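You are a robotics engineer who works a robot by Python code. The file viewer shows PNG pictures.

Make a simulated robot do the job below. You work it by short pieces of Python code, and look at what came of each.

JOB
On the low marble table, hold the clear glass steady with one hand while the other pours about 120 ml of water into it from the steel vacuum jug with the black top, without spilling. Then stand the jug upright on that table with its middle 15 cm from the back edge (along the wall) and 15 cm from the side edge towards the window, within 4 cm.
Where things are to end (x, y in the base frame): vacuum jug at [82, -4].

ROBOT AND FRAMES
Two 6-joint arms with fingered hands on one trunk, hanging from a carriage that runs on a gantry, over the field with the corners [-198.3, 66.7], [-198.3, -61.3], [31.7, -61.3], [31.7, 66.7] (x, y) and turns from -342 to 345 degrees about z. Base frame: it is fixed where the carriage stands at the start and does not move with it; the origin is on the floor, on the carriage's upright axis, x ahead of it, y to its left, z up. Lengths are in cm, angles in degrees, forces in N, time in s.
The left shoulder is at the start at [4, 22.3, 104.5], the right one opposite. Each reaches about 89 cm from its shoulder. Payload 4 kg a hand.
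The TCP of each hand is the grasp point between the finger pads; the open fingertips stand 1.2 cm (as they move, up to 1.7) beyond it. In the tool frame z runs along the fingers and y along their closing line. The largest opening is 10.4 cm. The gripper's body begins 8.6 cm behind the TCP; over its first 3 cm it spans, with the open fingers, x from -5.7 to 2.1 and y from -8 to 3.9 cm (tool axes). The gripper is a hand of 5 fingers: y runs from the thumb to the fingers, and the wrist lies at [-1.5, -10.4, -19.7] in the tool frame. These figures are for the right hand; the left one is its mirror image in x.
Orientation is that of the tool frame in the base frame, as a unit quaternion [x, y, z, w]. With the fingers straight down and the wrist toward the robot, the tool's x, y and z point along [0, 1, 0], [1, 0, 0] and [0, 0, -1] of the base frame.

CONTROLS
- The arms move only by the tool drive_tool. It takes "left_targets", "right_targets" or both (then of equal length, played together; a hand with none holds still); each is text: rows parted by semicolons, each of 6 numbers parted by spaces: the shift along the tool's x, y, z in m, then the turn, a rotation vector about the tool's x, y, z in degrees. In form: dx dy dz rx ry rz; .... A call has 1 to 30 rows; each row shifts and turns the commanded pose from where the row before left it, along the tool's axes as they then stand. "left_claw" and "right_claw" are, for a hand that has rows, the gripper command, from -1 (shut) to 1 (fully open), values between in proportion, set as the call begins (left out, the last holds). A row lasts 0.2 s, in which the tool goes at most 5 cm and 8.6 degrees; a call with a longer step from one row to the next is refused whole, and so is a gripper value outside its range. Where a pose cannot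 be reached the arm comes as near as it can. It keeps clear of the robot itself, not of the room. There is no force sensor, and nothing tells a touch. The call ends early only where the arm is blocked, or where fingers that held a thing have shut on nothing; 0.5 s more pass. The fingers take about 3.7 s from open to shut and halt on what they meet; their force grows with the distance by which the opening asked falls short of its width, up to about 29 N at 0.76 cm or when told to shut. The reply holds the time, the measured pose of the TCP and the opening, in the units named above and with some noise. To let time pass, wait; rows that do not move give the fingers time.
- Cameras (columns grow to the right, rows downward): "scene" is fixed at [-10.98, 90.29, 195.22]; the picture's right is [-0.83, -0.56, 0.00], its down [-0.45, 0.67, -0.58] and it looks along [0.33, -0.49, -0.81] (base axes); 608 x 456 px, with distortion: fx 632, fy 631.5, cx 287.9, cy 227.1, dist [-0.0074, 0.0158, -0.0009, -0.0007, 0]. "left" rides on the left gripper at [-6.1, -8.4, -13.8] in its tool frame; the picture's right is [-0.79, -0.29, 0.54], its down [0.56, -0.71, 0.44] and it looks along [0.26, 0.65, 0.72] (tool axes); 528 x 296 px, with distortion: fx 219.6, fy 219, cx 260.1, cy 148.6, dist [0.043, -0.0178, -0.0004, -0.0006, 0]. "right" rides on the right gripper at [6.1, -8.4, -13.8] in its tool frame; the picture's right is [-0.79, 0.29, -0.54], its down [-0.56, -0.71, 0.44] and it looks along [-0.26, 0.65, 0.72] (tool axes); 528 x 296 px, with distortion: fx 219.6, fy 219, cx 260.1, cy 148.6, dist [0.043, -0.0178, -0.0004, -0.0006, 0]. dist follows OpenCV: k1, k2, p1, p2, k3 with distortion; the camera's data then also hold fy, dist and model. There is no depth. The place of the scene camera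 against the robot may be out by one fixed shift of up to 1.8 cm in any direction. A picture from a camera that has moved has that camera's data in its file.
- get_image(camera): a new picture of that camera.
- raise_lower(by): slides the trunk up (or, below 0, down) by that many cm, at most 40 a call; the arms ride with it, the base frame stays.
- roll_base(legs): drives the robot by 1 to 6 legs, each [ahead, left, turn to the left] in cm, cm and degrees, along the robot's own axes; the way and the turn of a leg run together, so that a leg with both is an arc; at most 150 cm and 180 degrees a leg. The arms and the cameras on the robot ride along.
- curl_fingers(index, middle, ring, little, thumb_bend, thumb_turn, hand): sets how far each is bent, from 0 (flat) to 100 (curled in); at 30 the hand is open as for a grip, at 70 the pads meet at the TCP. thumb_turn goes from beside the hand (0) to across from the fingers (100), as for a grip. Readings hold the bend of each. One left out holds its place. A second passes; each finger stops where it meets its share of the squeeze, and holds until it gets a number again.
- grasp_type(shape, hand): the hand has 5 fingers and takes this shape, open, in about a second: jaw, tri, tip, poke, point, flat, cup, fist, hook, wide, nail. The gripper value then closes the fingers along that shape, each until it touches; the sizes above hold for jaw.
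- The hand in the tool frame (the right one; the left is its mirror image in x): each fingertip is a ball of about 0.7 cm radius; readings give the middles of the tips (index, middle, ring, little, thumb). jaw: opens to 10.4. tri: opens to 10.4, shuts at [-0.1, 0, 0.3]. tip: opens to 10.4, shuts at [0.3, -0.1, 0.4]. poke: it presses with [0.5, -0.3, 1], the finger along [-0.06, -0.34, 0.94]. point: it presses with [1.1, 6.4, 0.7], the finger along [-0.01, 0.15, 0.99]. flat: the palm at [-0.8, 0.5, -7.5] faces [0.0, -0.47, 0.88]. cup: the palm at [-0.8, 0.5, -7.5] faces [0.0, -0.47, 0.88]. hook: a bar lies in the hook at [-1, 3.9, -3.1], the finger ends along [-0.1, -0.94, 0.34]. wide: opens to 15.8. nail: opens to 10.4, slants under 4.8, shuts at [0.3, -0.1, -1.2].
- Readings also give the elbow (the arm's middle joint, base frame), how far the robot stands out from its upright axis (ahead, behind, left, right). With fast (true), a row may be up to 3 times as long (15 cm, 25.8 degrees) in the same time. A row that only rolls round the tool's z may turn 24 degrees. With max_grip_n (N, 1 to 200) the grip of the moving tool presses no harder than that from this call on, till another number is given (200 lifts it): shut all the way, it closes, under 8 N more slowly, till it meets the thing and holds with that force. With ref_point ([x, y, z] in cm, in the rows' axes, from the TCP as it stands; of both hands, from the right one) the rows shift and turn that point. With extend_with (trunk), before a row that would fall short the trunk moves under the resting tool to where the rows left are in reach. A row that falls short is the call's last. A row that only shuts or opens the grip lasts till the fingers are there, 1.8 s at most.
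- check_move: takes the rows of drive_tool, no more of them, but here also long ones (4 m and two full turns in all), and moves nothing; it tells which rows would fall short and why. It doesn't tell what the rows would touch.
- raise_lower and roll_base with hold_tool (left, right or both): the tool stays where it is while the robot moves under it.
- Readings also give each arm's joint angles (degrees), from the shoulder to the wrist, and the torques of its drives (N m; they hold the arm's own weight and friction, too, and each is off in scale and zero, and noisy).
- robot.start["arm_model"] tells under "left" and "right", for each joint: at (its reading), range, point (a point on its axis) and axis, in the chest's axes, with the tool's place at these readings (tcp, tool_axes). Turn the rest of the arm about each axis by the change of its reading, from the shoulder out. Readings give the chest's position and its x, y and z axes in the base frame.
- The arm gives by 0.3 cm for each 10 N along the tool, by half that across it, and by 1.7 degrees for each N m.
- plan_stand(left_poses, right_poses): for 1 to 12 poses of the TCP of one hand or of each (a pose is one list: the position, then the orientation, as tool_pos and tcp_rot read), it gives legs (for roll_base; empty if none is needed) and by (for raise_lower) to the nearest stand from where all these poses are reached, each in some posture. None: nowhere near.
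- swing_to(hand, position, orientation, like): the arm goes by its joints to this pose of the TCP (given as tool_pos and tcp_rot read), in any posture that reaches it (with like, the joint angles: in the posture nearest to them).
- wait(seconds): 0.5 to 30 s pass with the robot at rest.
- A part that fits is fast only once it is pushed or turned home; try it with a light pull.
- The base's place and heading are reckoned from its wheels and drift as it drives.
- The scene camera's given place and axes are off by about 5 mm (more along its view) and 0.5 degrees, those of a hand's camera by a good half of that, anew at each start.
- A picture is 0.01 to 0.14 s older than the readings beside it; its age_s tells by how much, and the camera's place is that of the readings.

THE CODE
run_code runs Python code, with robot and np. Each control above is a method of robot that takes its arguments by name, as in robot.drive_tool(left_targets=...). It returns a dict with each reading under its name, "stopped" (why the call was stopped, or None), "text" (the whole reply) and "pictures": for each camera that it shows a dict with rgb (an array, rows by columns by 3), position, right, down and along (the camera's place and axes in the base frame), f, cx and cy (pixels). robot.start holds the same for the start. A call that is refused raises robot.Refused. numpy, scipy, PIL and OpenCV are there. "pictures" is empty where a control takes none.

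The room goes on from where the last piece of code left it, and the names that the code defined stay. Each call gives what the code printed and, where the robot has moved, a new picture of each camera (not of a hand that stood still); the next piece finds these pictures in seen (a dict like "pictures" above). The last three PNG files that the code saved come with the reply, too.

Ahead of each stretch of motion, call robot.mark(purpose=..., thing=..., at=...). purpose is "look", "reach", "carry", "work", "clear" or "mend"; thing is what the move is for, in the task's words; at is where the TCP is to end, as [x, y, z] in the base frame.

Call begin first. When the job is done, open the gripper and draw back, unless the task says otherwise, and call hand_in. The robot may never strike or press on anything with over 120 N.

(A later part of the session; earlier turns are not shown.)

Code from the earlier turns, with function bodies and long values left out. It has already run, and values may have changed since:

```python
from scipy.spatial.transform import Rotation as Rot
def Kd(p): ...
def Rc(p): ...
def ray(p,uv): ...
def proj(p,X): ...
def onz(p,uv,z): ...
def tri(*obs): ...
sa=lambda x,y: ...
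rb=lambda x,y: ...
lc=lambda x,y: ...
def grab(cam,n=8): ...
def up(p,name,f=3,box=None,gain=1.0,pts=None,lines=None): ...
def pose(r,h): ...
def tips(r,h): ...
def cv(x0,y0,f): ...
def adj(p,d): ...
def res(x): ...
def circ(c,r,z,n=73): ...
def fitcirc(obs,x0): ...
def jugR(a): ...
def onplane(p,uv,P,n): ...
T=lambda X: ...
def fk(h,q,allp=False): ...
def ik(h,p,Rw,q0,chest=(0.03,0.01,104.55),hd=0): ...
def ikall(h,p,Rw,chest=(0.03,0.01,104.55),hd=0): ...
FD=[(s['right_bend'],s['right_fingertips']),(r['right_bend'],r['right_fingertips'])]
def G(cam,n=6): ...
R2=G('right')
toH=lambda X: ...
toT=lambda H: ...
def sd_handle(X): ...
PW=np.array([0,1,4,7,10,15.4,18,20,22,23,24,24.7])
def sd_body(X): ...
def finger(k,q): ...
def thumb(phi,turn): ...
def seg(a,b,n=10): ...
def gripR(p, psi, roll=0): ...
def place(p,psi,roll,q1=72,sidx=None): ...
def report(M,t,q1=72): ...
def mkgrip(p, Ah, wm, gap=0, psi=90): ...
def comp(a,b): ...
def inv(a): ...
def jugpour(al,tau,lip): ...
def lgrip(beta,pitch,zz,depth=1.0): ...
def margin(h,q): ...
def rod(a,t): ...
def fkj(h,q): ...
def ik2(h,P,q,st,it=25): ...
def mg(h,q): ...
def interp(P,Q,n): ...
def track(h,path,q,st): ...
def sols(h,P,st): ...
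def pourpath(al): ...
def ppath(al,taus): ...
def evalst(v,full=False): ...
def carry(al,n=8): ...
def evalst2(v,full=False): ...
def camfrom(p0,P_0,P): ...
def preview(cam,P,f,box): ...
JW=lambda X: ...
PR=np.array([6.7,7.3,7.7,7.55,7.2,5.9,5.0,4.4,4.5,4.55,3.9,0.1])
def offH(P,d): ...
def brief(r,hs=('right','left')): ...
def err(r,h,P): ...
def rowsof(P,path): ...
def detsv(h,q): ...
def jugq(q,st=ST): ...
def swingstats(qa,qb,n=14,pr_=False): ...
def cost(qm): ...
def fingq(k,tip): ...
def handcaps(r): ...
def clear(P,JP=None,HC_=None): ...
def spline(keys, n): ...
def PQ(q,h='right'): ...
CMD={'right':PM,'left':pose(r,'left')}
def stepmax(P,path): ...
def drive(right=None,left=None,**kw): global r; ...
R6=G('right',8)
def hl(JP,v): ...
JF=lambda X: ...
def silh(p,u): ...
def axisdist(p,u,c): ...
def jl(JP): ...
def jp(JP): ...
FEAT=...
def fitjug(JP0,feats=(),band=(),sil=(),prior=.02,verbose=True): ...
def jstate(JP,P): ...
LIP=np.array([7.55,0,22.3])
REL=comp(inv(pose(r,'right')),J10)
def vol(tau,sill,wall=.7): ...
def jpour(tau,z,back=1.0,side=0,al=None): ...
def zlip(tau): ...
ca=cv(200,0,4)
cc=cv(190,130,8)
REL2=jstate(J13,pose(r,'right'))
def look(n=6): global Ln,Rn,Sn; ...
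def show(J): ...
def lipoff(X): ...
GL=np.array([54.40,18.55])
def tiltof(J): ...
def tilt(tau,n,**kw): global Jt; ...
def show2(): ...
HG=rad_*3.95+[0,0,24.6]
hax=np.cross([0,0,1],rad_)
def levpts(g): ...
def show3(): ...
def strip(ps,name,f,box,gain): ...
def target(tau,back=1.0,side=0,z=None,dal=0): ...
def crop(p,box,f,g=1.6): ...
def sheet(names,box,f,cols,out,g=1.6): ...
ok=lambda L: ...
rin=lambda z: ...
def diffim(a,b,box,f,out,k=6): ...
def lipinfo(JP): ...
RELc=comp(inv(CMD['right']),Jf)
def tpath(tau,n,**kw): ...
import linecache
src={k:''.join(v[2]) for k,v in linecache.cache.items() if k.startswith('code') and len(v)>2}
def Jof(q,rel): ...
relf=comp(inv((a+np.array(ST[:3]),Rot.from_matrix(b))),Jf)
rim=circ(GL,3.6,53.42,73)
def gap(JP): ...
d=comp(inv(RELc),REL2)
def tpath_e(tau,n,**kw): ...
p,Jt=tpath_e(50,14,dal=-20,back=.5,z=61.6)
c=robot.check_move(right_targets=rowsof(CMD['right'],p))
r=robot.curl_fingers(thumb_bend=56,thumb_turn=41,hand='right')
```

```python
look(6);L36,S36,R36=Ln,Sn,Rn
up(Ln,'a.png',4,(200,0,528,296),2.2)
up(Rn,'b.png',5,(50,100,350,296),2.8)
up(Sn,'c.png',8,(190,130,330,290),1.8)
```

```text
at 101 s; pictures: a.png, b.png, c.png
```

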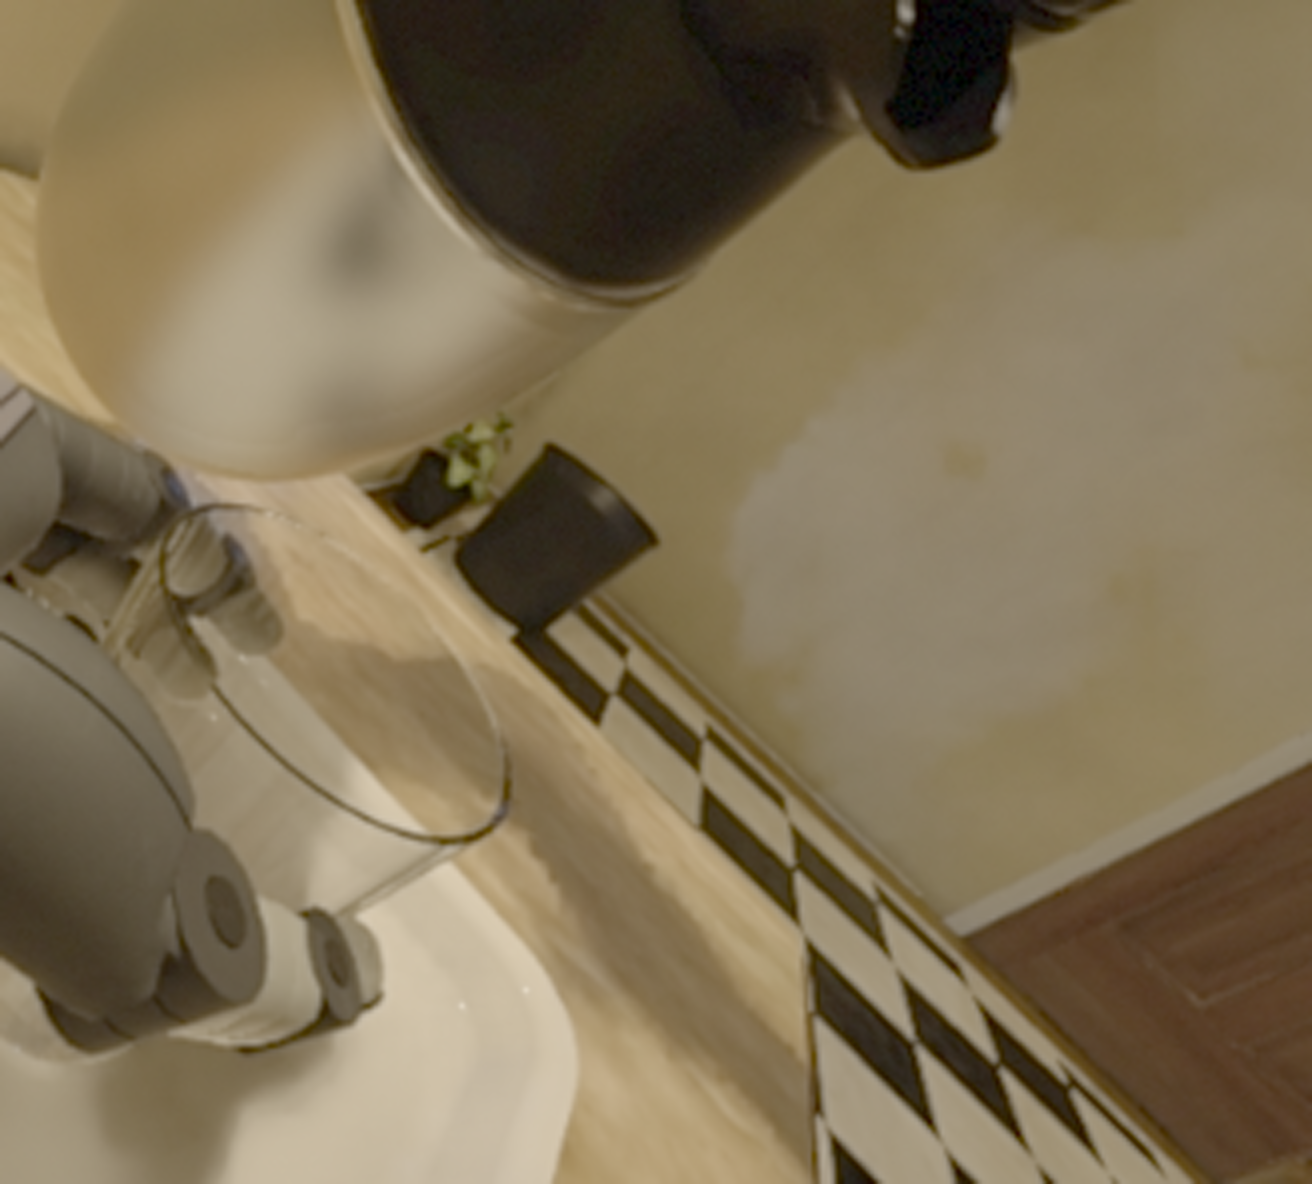

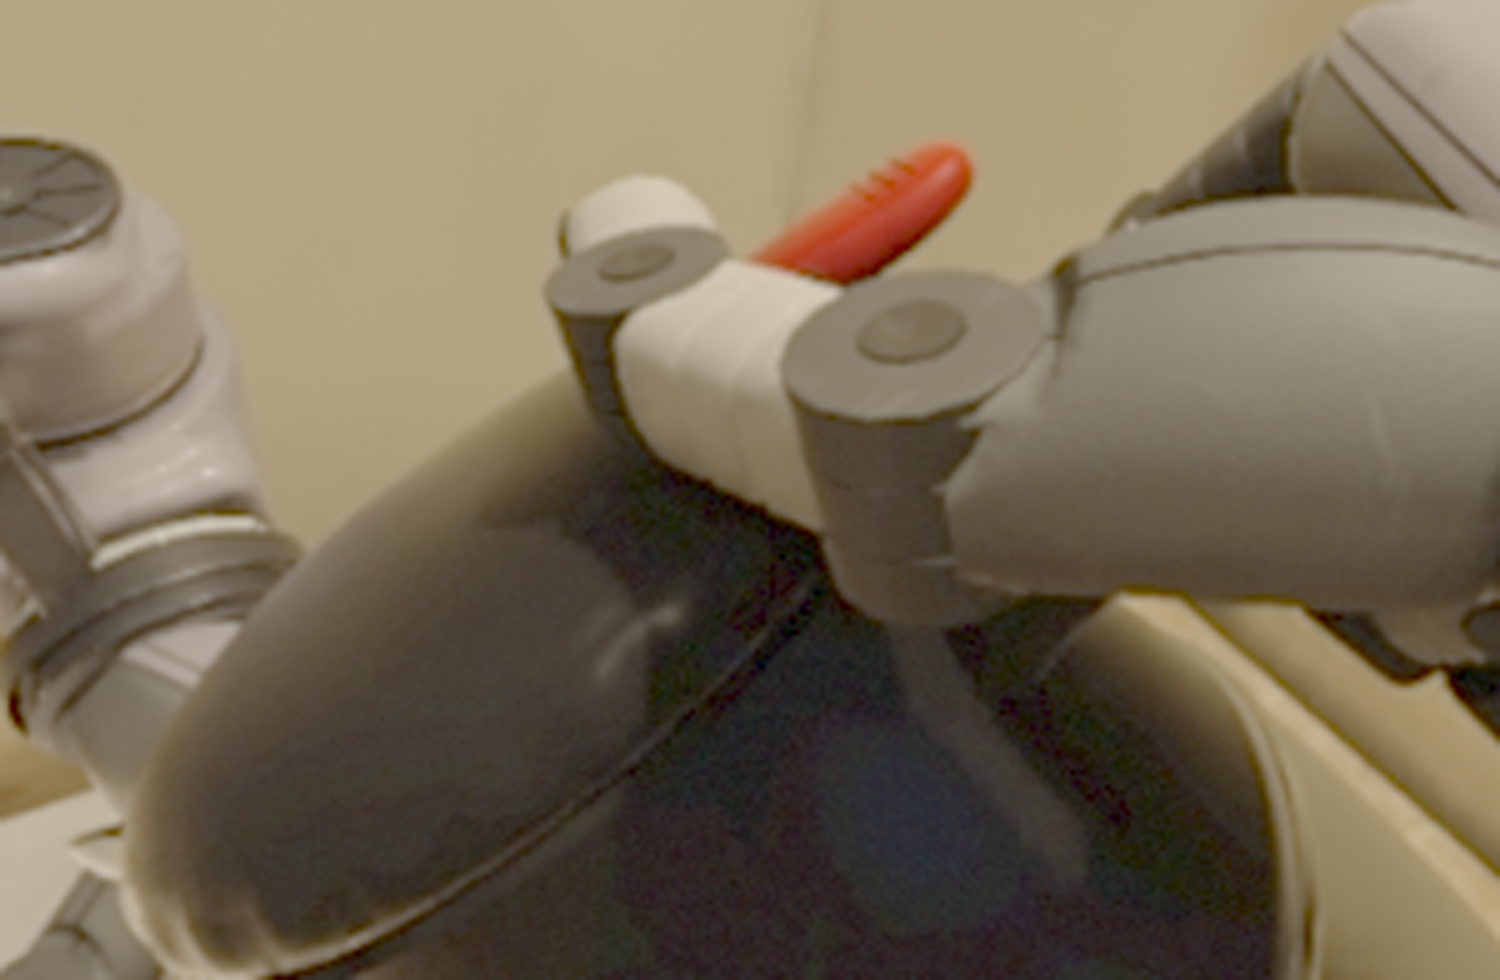

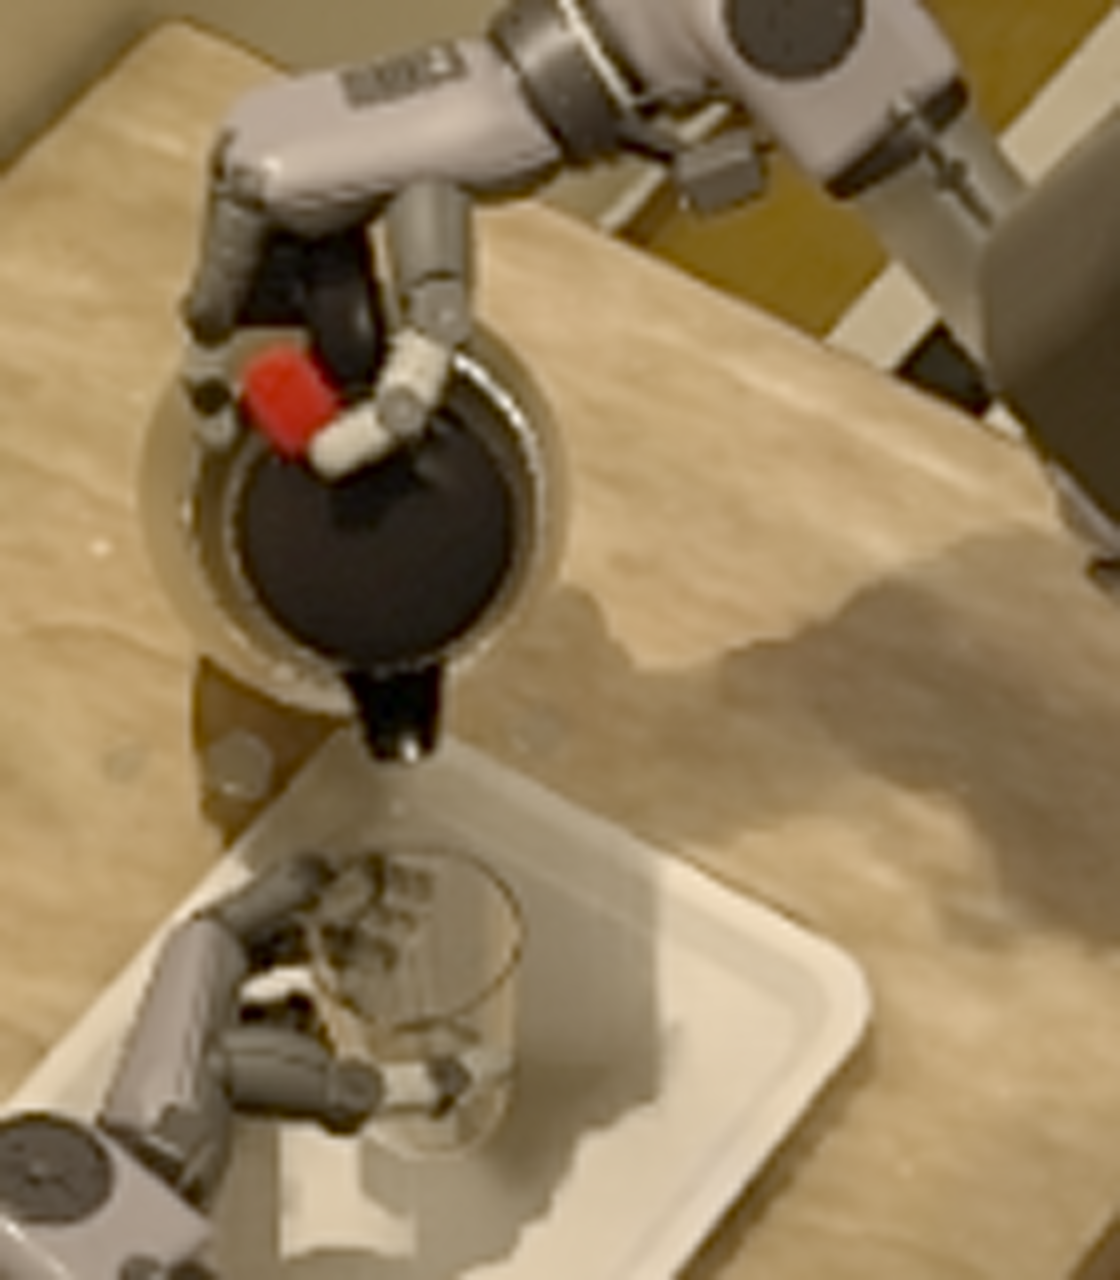

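```python
cb_=cv(50,100,5)
J0_=comp(CMD['right'],RELc);J0_=(J0_[0],J0_[1])
sil=[(Sn,cc(*u)) for u in[(140,490),(175,620),(270,702),(571,480),(540,372),(165,385)]]
sil+=[(Ln,ca(*u)) for u in[(120,10),(55,130),(38,240),(90,395),(260,478),(480,408),(780,195)]]
sil+=[(Rn,cb_(*u)) for u in[(560,375),(400,478),(250,615),(150,770),(128,880)]]
band=[(Ln,ca(*u)) for u in[(345,10),(395,140),(480,240),(580,293),(650,297)]]+[(Sn,cc(*u)) for u in[(480,378),(525,440),(535,500),(187,520),(200,590)]]+[(Rn,cb_(*u)) for u in[(1262,740),(1297,850),(1303,950)]]
J36=fitjug(J0_,[(Sn,cc(402,757),'lip'),(Ln,ca(945,135),'lip')],band,sil,prior=.005)
J36=fitjug(J36,[(Sn,cc(402,757),'lip'),(Ln,ca(945,135),'lip')],band,sil,prior=.005)
print(lipinfo(J36),gap(J36));REL3=jstate(J36,pose(r,'right'))
up(Rn,'b.png',7,(130,100,330,240),2.4,lines=[J36[0]+J36[1].apply(levpts(g)) for g in(0,15,30)]+[J36[0]+J36[1].apply(circ([0,0],4.5,22.3))],pts=[J36[0]+J36[1].apply(FEAT[k]) for k in('lugF','lugR')])
up(Sn,'c.png',14,(200,150,280,230),1.8,lines=jl(J36)[1:]+[J36[0]+J36[1].apply(levpts(g)) for g in(0,30)])
```

```text
fit [68.53  3.29 52.24] [136.16  43.75   2.12] res 0.23 0.11
fit [68.53  3.29 52.24] [136.16  43.75   2.12] res 0.23 0.11
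tilt 43.8 heading 133.1 lip(fwd,left,z) [ 0.08  0.4  63.12] roll 1.5 rim gap 4.9 lowest z 47.6
lowest 4.82 lever FL FR RR RL [[5.6, 0.8, 5.1], [5.9, 2.6, 6.1], [6.0, 3.9, 3.3], [5.9, 2.2, 2.4]] handle [[-1.0, -0.1, 0.8], [-2.6, -0.2, 0.6], [-4.0, -0.3, 0.9], [-5.8, -0.5, 1.4]]
at 101 s; pictures: b.png, c.png
```

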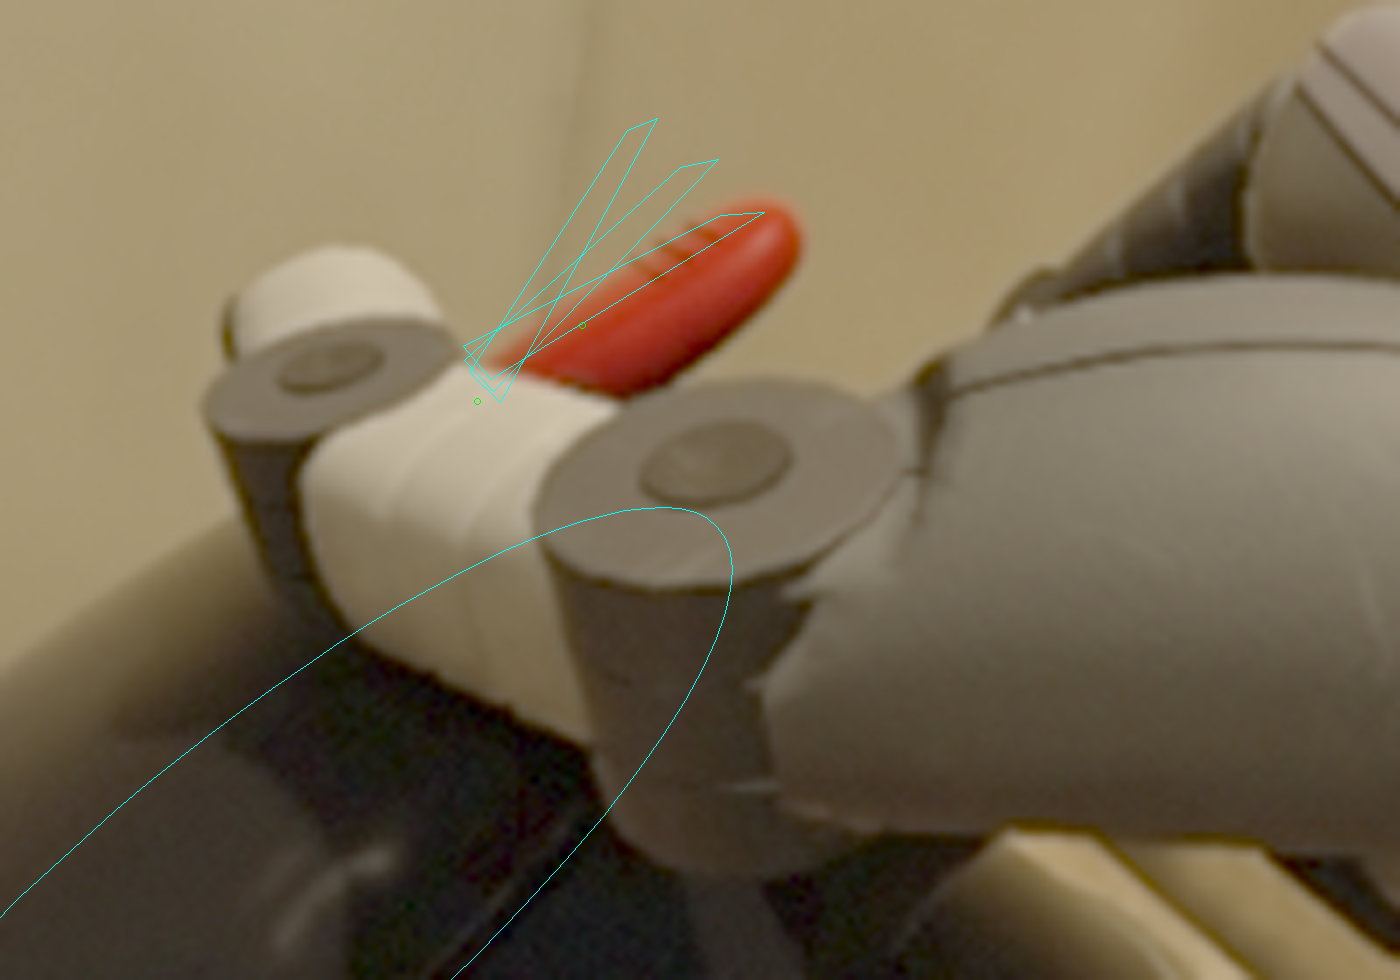

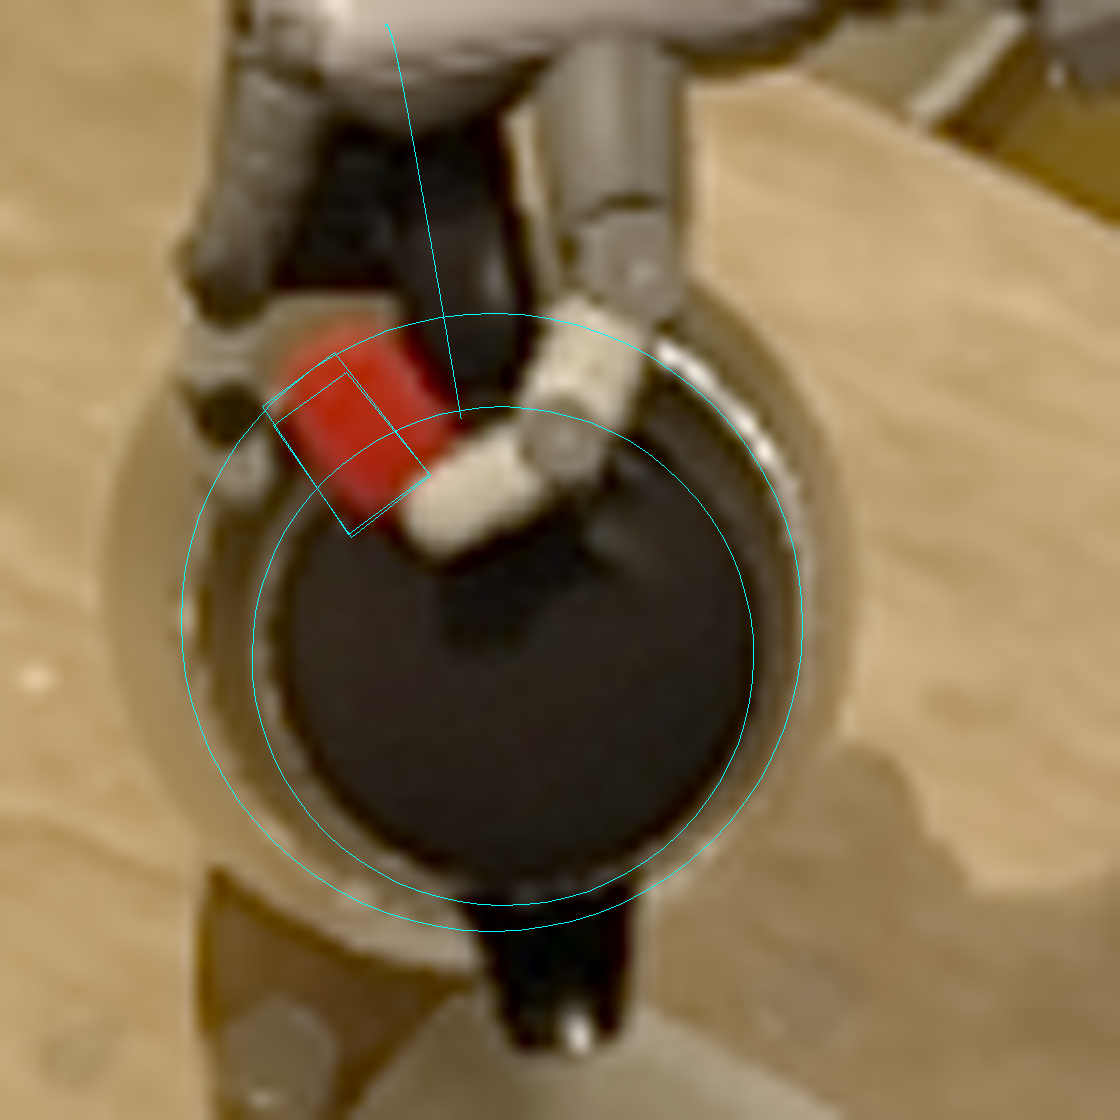

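```python
src={k:''.join(v[2]) for k,v in linecache.cache.items() if k.startswith('code') and len(v)>2}
g_=robot.get_image(camera='right');print({k:g_[k] for k in g_ if 'right_bend' in k or 'right_fingertips' in k or k=='t'})
def cyl(H):
    H=np.atleast_2d(H);return np.c_[H[:,1],np.hypot(H[:,0],H[:,2]+.5),np.degrees(np.arctan2(H[:,0],H[:,2]+.5))]
for nm,rel in(('REL',REL),('REL2',REL2),('relf',relf),('REL3',REL3)):
    H=toH(rel[0]+rel[1].apply(levpts(30)[:4]));print(nm,H.round(1).tolist(),'A,rho,th',cyl(H).round(1).tolist())
    H=toH(rel[0]+rel[1].apply([[-4.55,0,23],[-4.1,2,23],[-4.1,-2,23],[-6,0,22],[-8,0,22]]));print('   rim/handle top',H.round(1).tolist(),cyl(H).round(1).tolist())
sheet(['R13','R14','R15','R16','R35','R36'],(90,80,370,240),3,2,'a.png',1.8)
print(levpts(30).round(2))
```

```text
{}
REL [[4.4, 0.2, 7.4], [4.2, 1.4, 4.9], [4.2, 2.8, 5.6], [4.6, 1.9, 8.1]] A,rho,th [[0.2, 9.1, 29.0], [1.4, 6.9, 37.7], [2.8, 7.4, 34.6], [1.9, 9.8, 27.8]]
   rim/handle top [[2.6, -0.6, 6.6], [2.5, -2.5, 7.2], [2.6, 1.5, 7.0], [1.5, -0.6, 5.2], [1.4, -0.8, 3.2]] [[-0.6, 7.6, 19.7], [-2.5, 8.1, 18.2], [1.5, 7.9, 19.3], [-0.6, 5.9, 14.6], [-0.8, 4.0, 20.8]]
REL2 [[4.9, 0.7, 6.3], [4.3, 1.6, 3.8], [4.4, 3.1, 4.3], [5.1, 2.4, 6.9]] A,rho,th [[0.7, 8.4, 36.0], [1.6, 6.1, 45.3], [3.1, 6.5, 42.1], [2.4, 9.0, 34.9]]
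   rim/handle top [[3.0, -0.2, 5.8], [3.2, -2.2, 6.6], [3.1, 1.8, 6.0], [1.8, -0.5, 4.6], [1.4, -0.8, 2.7]] [[-0.2, 7.0, 25.6], [-2.2, 7.8, 24.3], [1.8, 7.2, 25.1], [-0.5, 5.4, 19.2], [-0.8, 3.5, 24.0]]
relf [[5.1, 1.0, 6.0], [4.0, 2.1, 3.8], [3.8, 3.5, 4.6], [5.0, 2.6, 6.9]] A,rho,th [[1.0, 8.3, 37.9], [2.1, 5.9, 42.9], [3.5, 6.4, 37.0], [2.6, 8.9, 34.4]]
   rim/handle top [[3.3, -0.2, 5.6], [3.9, -2.2, 6.0], [3.0, 1.7, 6.1], [2.0, -0.5, 4.5], [1.4, -0.5, 2.6]] [[-0.2, 7.0, 28.4], [-2.2, 7.5, 31.0], [1.7, 7.3, 24.3], [-0.5, 5.4, 21.5], [-0.5, 3.4, 24.4]]
REL3 [[5.8, 1.0, 5.0], [4.7, 2.3, 2.8], [4.8, 3.7, 3.6], [6.1, 2.6, 5.7]] A,rho,th [[1.0, 8.0, 46.7], [2.3, 5.7, 54.7], [3.7, 6.3, 49.7], [2.6, 8.7, 44.3]]
   rim/handle top [[3.8, 0.1, 4.7], [4.2, -1.9, 5.1], [3.9, 2.1, 5.2], [2.4, 0.0, 3.8], [1.6, 0.1, 1.9]] [[0.1, 6.5, 36.2], [-1.9, 7.0, 36.6], [2.1, 6.9, 34.0], [0.0, 4.9, 29.0], [0.1, 2.9, 33.6]]
[[-3.62 -0.77 24.79]
 [-6.04 -2.08 24.67]
 [-5.28 -3.49 24.61]
 [-2.8  -2.38 24.89]
 [-3.62 -0.77 24.79]]
at 101 s; pictures: a.png
```

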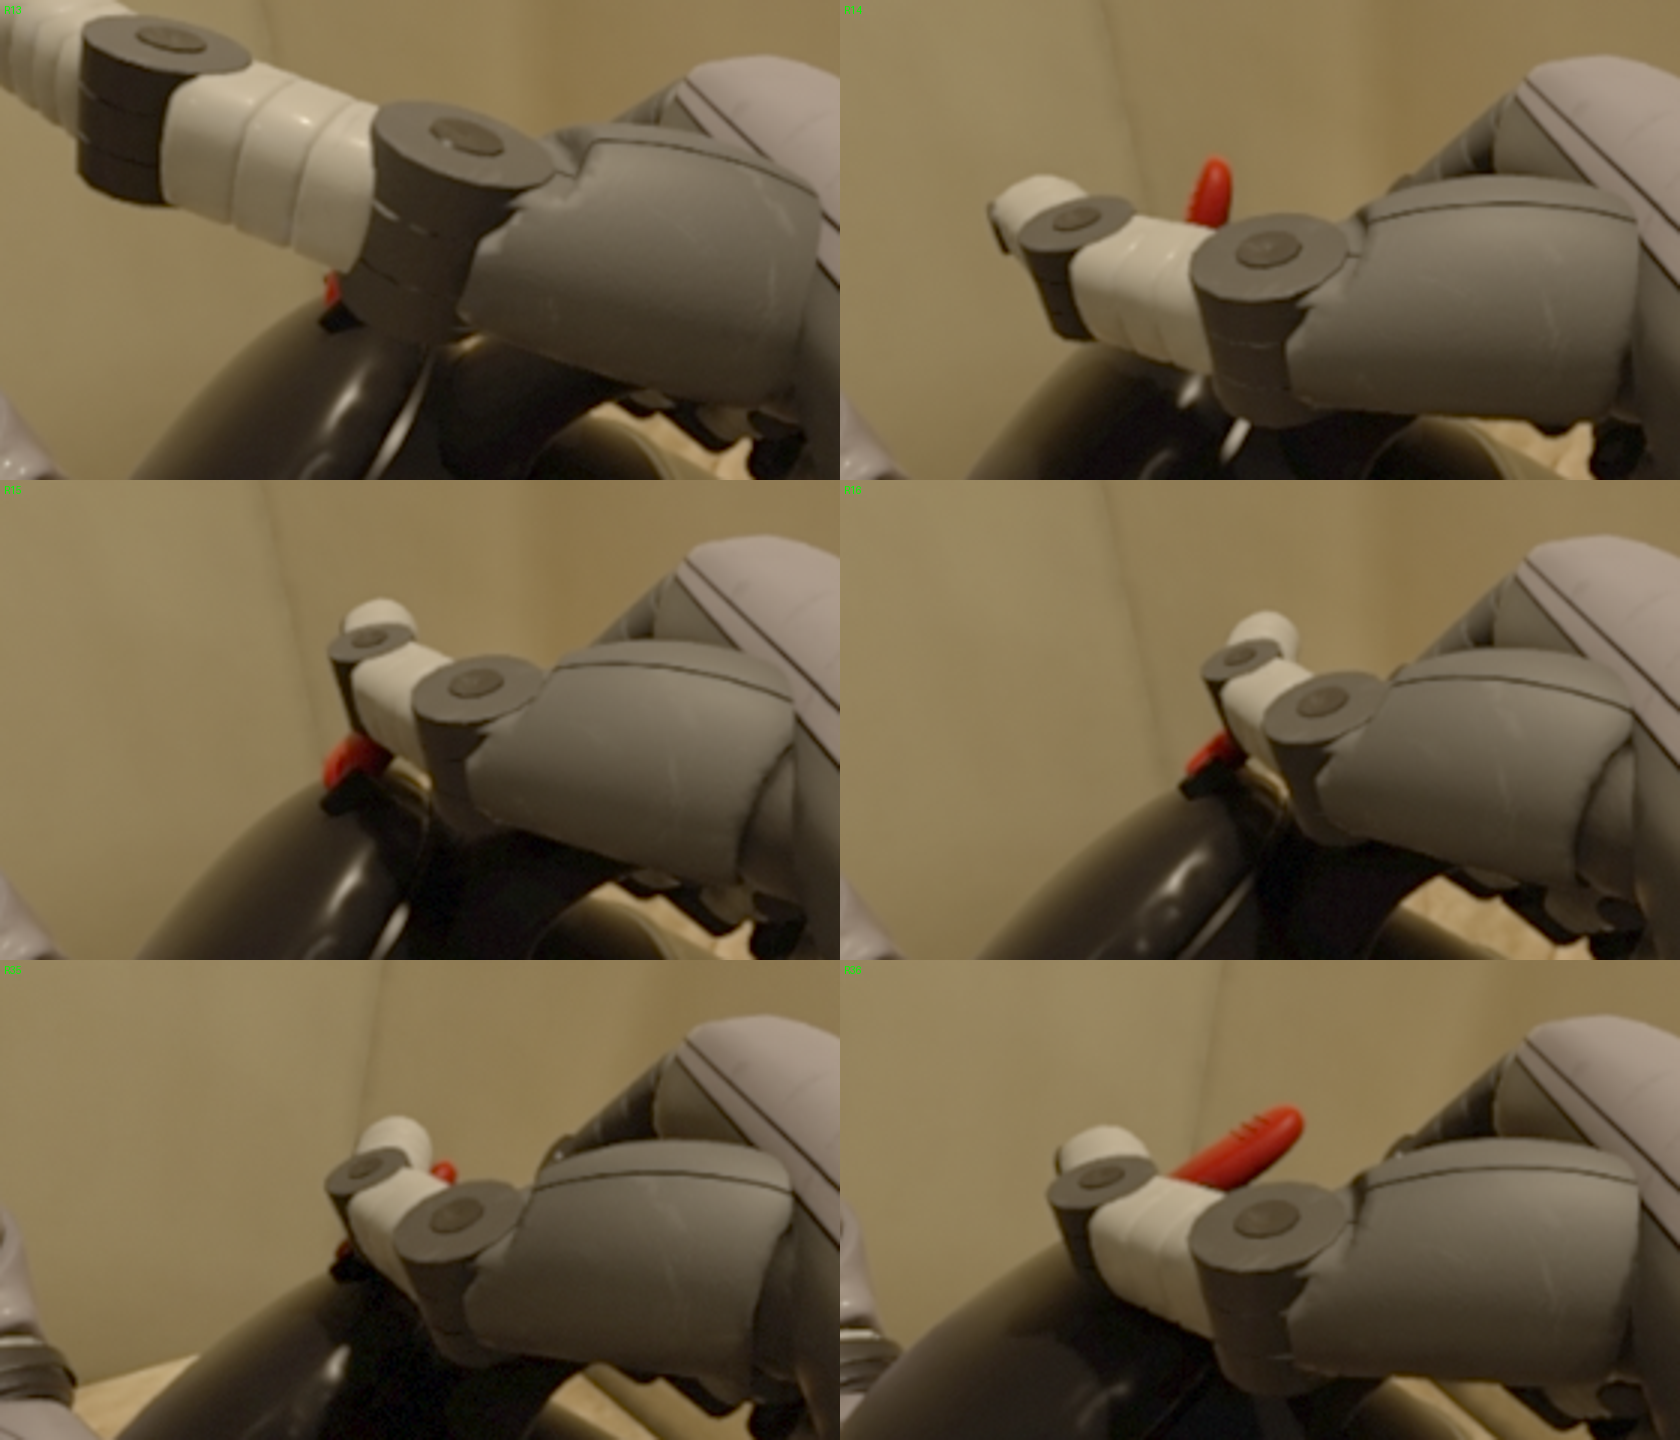

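```python
sheet(['S14','S15','S16','S35','S36'],(208,150,258,196),11,3,'a.png',1.5)
for b,t in FD: print(b,toH(t)[4].round(2))
c=robot.check_move(right_targets='0 0 0 0 0 0');print(c['text'])
for k in ('code12','code13','code14','code17','code18'):
    print(k,[l for l in src.get(k,'').split('\n') if 'robot.' in l])
```

```text
[30.0, 30.0, 30.0, 30.0, 30.0, 98.0] [ 0.01 -2.02  9.78]
[58.0, 52.0, 53.0, 62.0, 75.0, 12.0] [4.9  5.48 0.9 ]
[63.0, 44.0, 49.0, 71.0, 41.0, 14.0] [9.38 0.37 2.69]
[55.0, 78.0, 78.0, 83.0, 40.0, 13.0] [ 9.98 -1.98  2.96]
every row is in reach
right fingertips at the last pose, as now bent (base frame): [[64.3, 14.2, 69.1], [63.6, 8.5, 72.7], [64.5, 7.2, 72.4], [64.6, 5.4, 71.9], [58.3, 15.3, 73.0]]
code12 ['robot.mark(purpose="reach",thing="vacuum jug",at=[46,-10,60])', "r=robot.grasp_type(shape='hook',hand='right')"]
code13 ["r=robot.curl_fingers(index=42,middle=42,ring=42,little=42,thumb_bend=40,hand='right')"]
code14 ["g=robot.get_image(camera='right');print({k:v for k,v in g.items() if k!='pictures'})", "print(robot.check_move(right_targets='0 0 0 0 0 0'))"]
code17 ["r=robot.curl_fingers(index=55,middle=83,ring=83,little=83,hand='right')", "print(robot.check_move(right_targets='0 0 0 0 0 0')['text'],tips(r,'right'))"]
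code18 []
at 101 s; pictures: scene, a.png
```

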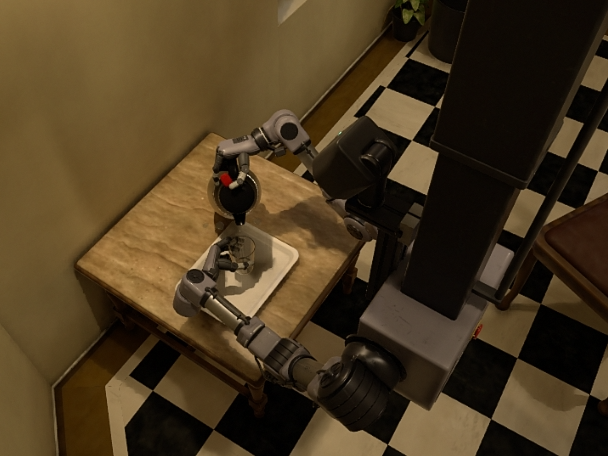

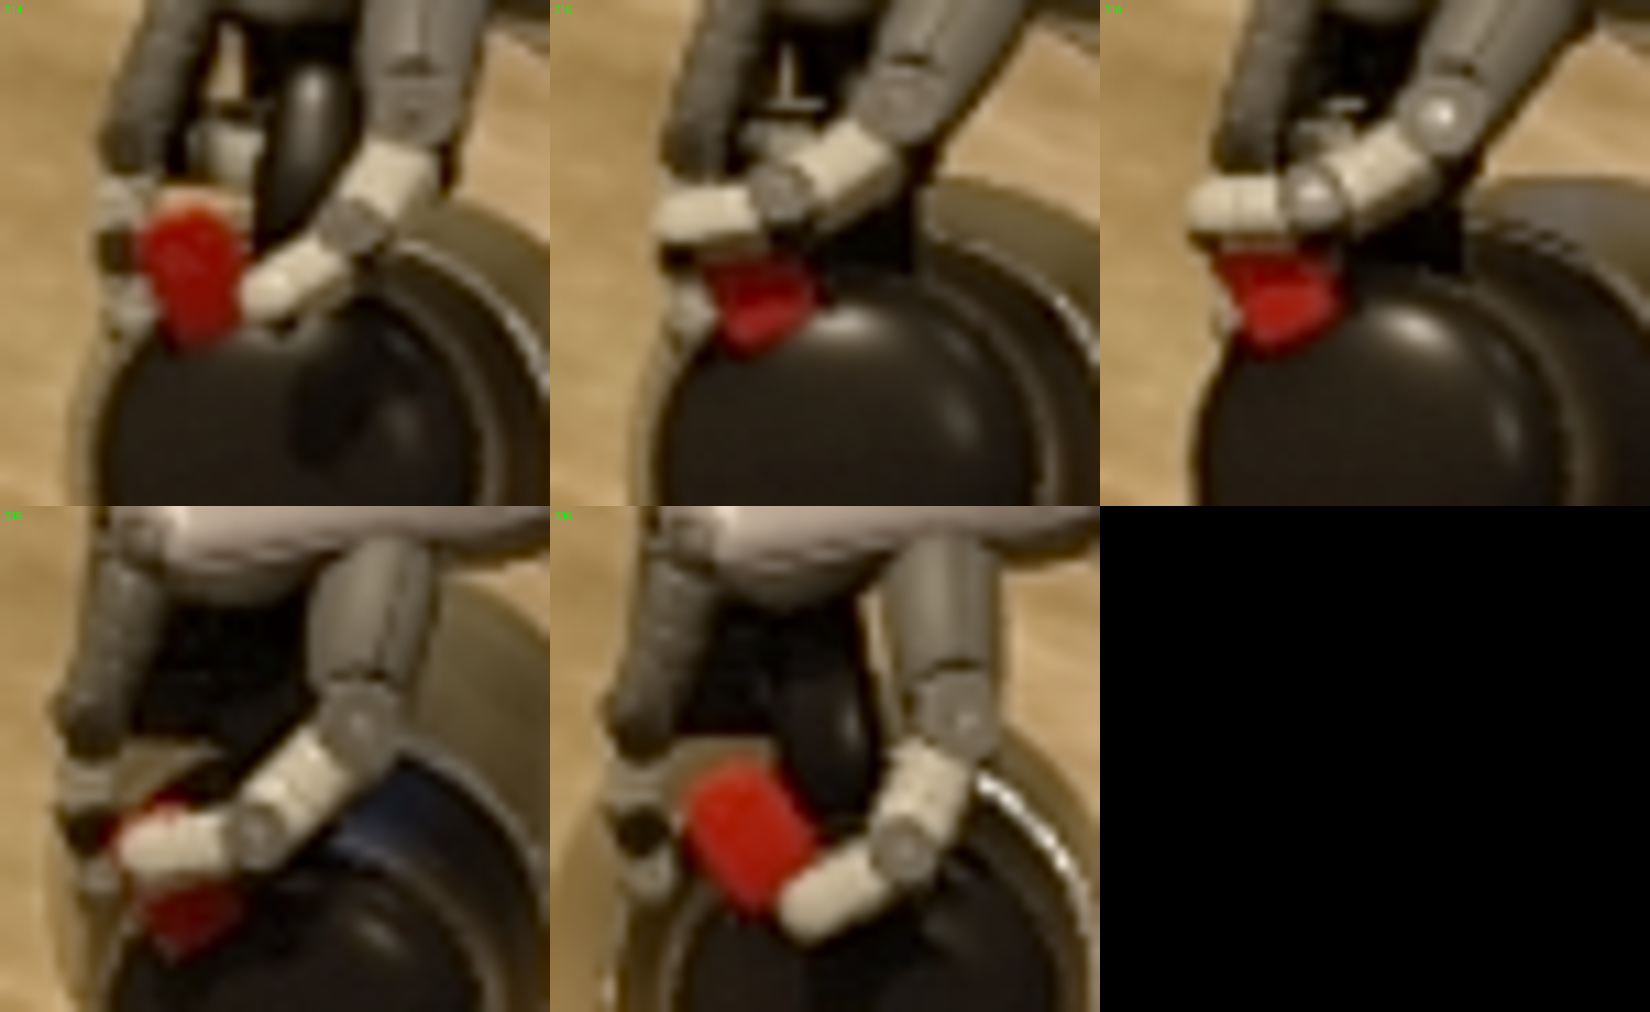

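```python
def toolof(p):
    Rc=np.c_[p['right'],p['down'],p['along']];Rc0=np.c_[R36['right'],R36['down'],R36['along']];P=pose(r,'right')
    Rt=Rot.from_matrix(Rc@Rc0.T)*P[1];off=P[1].inv().apply(R36['position']-P[0])
    return p['position']-Rt.apply(off),Rt
cr3=cv(90,80,3);cs11=cv(208,150,11)
obs={14:((1268-840,249),(1076-840,219),(413,103),(351,222),(266,293)),
15:((476,683-480),(370,638-480),(893-550,100),(778-550,190),(680-550,217)),
16:((1322-840,701-480),(1239-840,656-480),(1442-1100,116),(1313-1100,197),(1214-1100,203)),
35:((456,1213-960),(362,1168-960),(358,724-506),(257,835-506),(148,856-506)),
36:((1267-840,1218-960),(1098-840,1177-960),(957-550,717-506),(902-550,850-506),(810-550,912-506))}
TH={}
for k,(m1,i1,m2,i2,t2) in obs.items():
    Rp,Sp=globals()['R%d'%k],globals()['S%d'%k];P=toolof(Rp);Hh=lambda X:toH(P[1].inv().apply(X-P[0]))
    Xm,e1=tri((Rp,cr3(*m1)),(Sp,cs11(*m2)));Xi,e2=tri((Rp,cr3(*i1)),(Sp,cs11(*i2)))
    def onray(p,u,X): o,d=ray(p,u);return o+d*((X-o)@d)
    Xm=onray(Rp,cr3(*m1),Xm);Xi=onray(Rp,cr3(*i1),Xi);TH[k]=(Hh(Xm),Hh(Xi))
    print(k,'MCP',Hh(Xm).round(2),cyl(Hh(Xm)).round(1),'IP',Hh(Xi).round(2),cyl(Hh(Xi)).round(1),np.round(e1,2),np.round(e2,2),'len',np.linalg.norm(Xm-Xi).round(2))
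P=pose(r,'right');print(toH(P[1].inv().apply(np.array([58.3,15.3,73.0])-P[0])),toH(CMD['right'][1].inv().apply(np.array([58.3,15.3,73.0])-CMD['right'][0])))
print(toH(r['right_fingertips']))
```

```text
14 MCP [ 4.93 -3.4   2.02] [[-3.4  5.5 63. ]] IP [ 7.07 -1.81  4.13] [[-1.8  8.5 56.8]] [0.09 0.09] [0.02 0.02] len 3.4
15 MCP [ 4.45 -1.72  1.82] [[-1.7  5.  62.5]] IP [5.92 1.   3.35] [[ 1.   7.1 57. ]] [0.05 0.05] [0.02 0.02] len 3.45
16 MCP [ 4.14 -1.48  2.1 ] [[-1.5  4.9 57.9]] IP [5.24 1.55 3.56] [[ 1.6  6.6 52.3]] [0.03 0.03] [0.04 0.04] len 3.54
35 MCP [ 4.27 -2.    2.53] [[-2.   5.2 54.6]] IP [5.51 0.78 4.2 ] [[ 0.8  7.2 49.5]] [0.03 0.03] [0.03 0.03] len 3.47
36 MCP [ 4.82 -3.19  2.24] [[-3.2  5.5 60.4]] IP [ 6.86 -1.31  4.22] [[-1.3  8.3 55.4]] [0.09 0.09] [0.03 0.03] len 3.41
[7.05 0.94 5.1 ] [6.46 0.84 5.31]
[[ 0.55  4.08  6.8 ]
 [-1.01 -0.61  2.16]
 [-2.73 -0.24  1.83]
 [-3.92 -2.34  1.66]
 [ 7.08  0.29  5.66]]
at 101 s; pictures: none, as the robot has not moved
```

```python
tp_={14:(1045-840,215),15:(380,632-480),16:(1265-840,643-480),35:(396,1150-960),36:(1103-840,1163-960)}
for k in obs:
    Rp,Sp=globals()['R%d'%k],globals()['S%d'%k];P=toolof(Rp);X,e=tri((Rp,cr3(*tp_[k])),(Sp,cs11(*obs[k][4])));H=toH(P[1].inv().apply(onray(Rp,cr3(*tp_[k]),X)-P[0]));print(k,H.round(2),cyl(H).round(1),e)
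def thm(b,th):
    an=[np.interp(b,[30,56,70,80,85,100],v) for v in([100,83,70,63,60,52],[78,62,50,38,31,10],[48,30,19,6,-2,-27])]
    p=np.array([-4.,.3]);Q=[p]
    for L_,a_ in zip((5.1,3.45,2.35),np.radians(an)): p=p+L_*np.array([np.cos(a_),np.sin(a_)]);Q.append(p)
    Q=np.array(Q);t=np.radians(th);return np.c_[Q[:,1]*np.sin(t),Q[:,0],Q[:,1]*np.cos(t)-.5]
lx=np.array([-.9,-.44,0]);lx/=np.linalg.norm(lx);ly=np.cross([0,0,1],lx)
def sd_lev(X,g=30):
    Y=Rot.from_rotvec(hax*np.radians(30-g)).apply(X-HG);q=np.abs(np.c_[Y@lx-1.2,Y@ly,Y[:,2]+.15])-np.array([1.55,1.0,.35])+.35
    return np.linalg.norm(np.maximum(q,0),axis=1)+np.minimum(q.max(1),0)-.35
def thpts(b,th,rel):
    Q=thm(b,th);H=np.r_[seg(Q[0],Q[1],8),seg(Q[1],Q[2],10),seg(Q[2],Q[3],8)];rr=np.r_[np.linspace(1.4,1.1,8),np.linspace(1.05,.88,10),np.linspace(.88,.78,8)]
    I=inv(rel);return I[0]+I[1].apply(toT(H)),rr
for nm,rel in(('REL3',REL3),('REL2',REL2),('REL',REL)):
    print(nm)
    for b in(100,95,90,85,80,75):
        row=[]
        for th in np.arange(75,24,-1.):
            X,rr=thpts(b,th,rel);row.append((th,(sd_handle(X)-rr).min(),(sd_body(X)-rr).min(),(sd_lev(X)-rr).min(),X[np.argmin(sd_lev(X)-rr),2]))
            if min(row[-1][1:3])<0: break
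        row=np.array(row);print('  bend',b,'stops th',row[-1,0],'handle %.2f body %.2f lever %.2f w %.1f'%tuple(row[-1,1:]),'min lever gap on way %.2f'%row[:,3].min())
```

```text
14 [7.66 0.1  5.65] [[ 0.1  9.8 51.2]] [0.07, 0.07]
15 [5.72 3.22 4.06] [[ 3.2  7.3 51.5]] [0.11, 0.11]
16 [4.72 3.77 3.87] [[ 3.8  6.4 47.2]] [0.11, 0.11]
35 [4.93 3.23 4.61] [[ 3.2  7.1 44. ]] [0.01, 0.01]
36 [7.02 0.94 5.34] [[ 0.9  9.1 50.3]] [0.05, 0.05]
REL3
  bend 100 stops th 50.0 handle -0.02 body 1.38 lever -0.45 w 23.9 min lever gap on way -0.48
  bend 95 stops th 48.0 handle -0.03 body 0.98 lever -0.74 w 24.0 min lever gap on way -0.97
  bend 90 stops th 46.0 handle -0.03 body 0.53 lever -0.75 w 24.0 min lever gap on way -1.19
  bend 85 stops th 44.0 handle -0.00 body 0.03 lever -0.76 w 24.1 min lever gap on way -1.16
  bend 80 stops th 47.0 handle 0.31 body -0.06 lever -1.16 w 24.5 min lever gap on way -1.16
  bend 75 stops th 49.0 handle 0.61 body -0.01 lever -0.69 w 24.9 min lever gap on way -0.69
REL2
  bend 100 stops th 46.0 handle -0.01 body 2.16 lever -0.03 w 24.0 min lever gap on way -0.03
  bend 95 stops th 44.0 handle -0.04 body 1.77 lever -0.59 w 24.2 min lever gap on way -0.59
  bend 90 stops th 43.0 handle -0.02 body 1.43 lever -1.18 w 24.4 min lever gap on way -1.18
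  bend 85 stops th 41.0 handle -0.03 body 0.97 lever -1.18 w 24.5 min lever gap on way -1.18
  bend 80 stops th 39.0 handle -0.03 body 0.49 lever -1.14 w 24.5 min lever gap on way -1.14
  bend 75 stops th 36.0 handle -0.04 body -0.08 lever -1.19 w 24.5 min lever gap on way -1.19
REL
  bend 100 stops th 42.0 handle -0.03 body 2.83 lever 0.85 w 23.7 min lever gap on way 0.85
  bend 95 stops th 41.0 handle -0.02 body 2.53 lever 0.33 w 24.0 min lever gap on way 0.33
  bend 90 stops th 39.0 handle -0.04 body 2.11 lever -0.28 w 24.3 min lever gap on way -0.28
  bend 85 stops th 38.0 handle -0.02 body 1.76 lever -0.85 w 24.5 min lever gap on way -0.85
  bend 80 stops th 36.0 handle -0.04 body 1.30 lever -1.08 w 24.6 min lever gap on way -1.08
  bend 75 stops th 34.0 handle -0.01 body 0.84 lever -1.01 w 24.6 min lever gap on way -1.01
at 101 s; pictures: none, as the robot has not moved
```

```python
robot.mark(purpose='mend',thing='vacuum jug',at=[float(x) for x in CMD['right'][0]])
r=robot.curl_fingers(thumb_bend=100,thumb_turn=18,hand='right');print(r['t'],r['right_bend'],cyl(toH(r['right_fingertips'])[4]))
look(2);look(5);L37,S37,R37=Ln,Sn,Rn
up(Rn,'b.png',5,(50,100,350,296),2.4)
up(Sn,'c.png',12,(200,135,290,235),1.8)
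```

```text
102.6 [70.0, 100.0, 100.0, 100.0, 100.0, 18.0] [[ 4.39  3.96 72.81]]
at 103 s; pictures: scene, right, b.png, c.png
```

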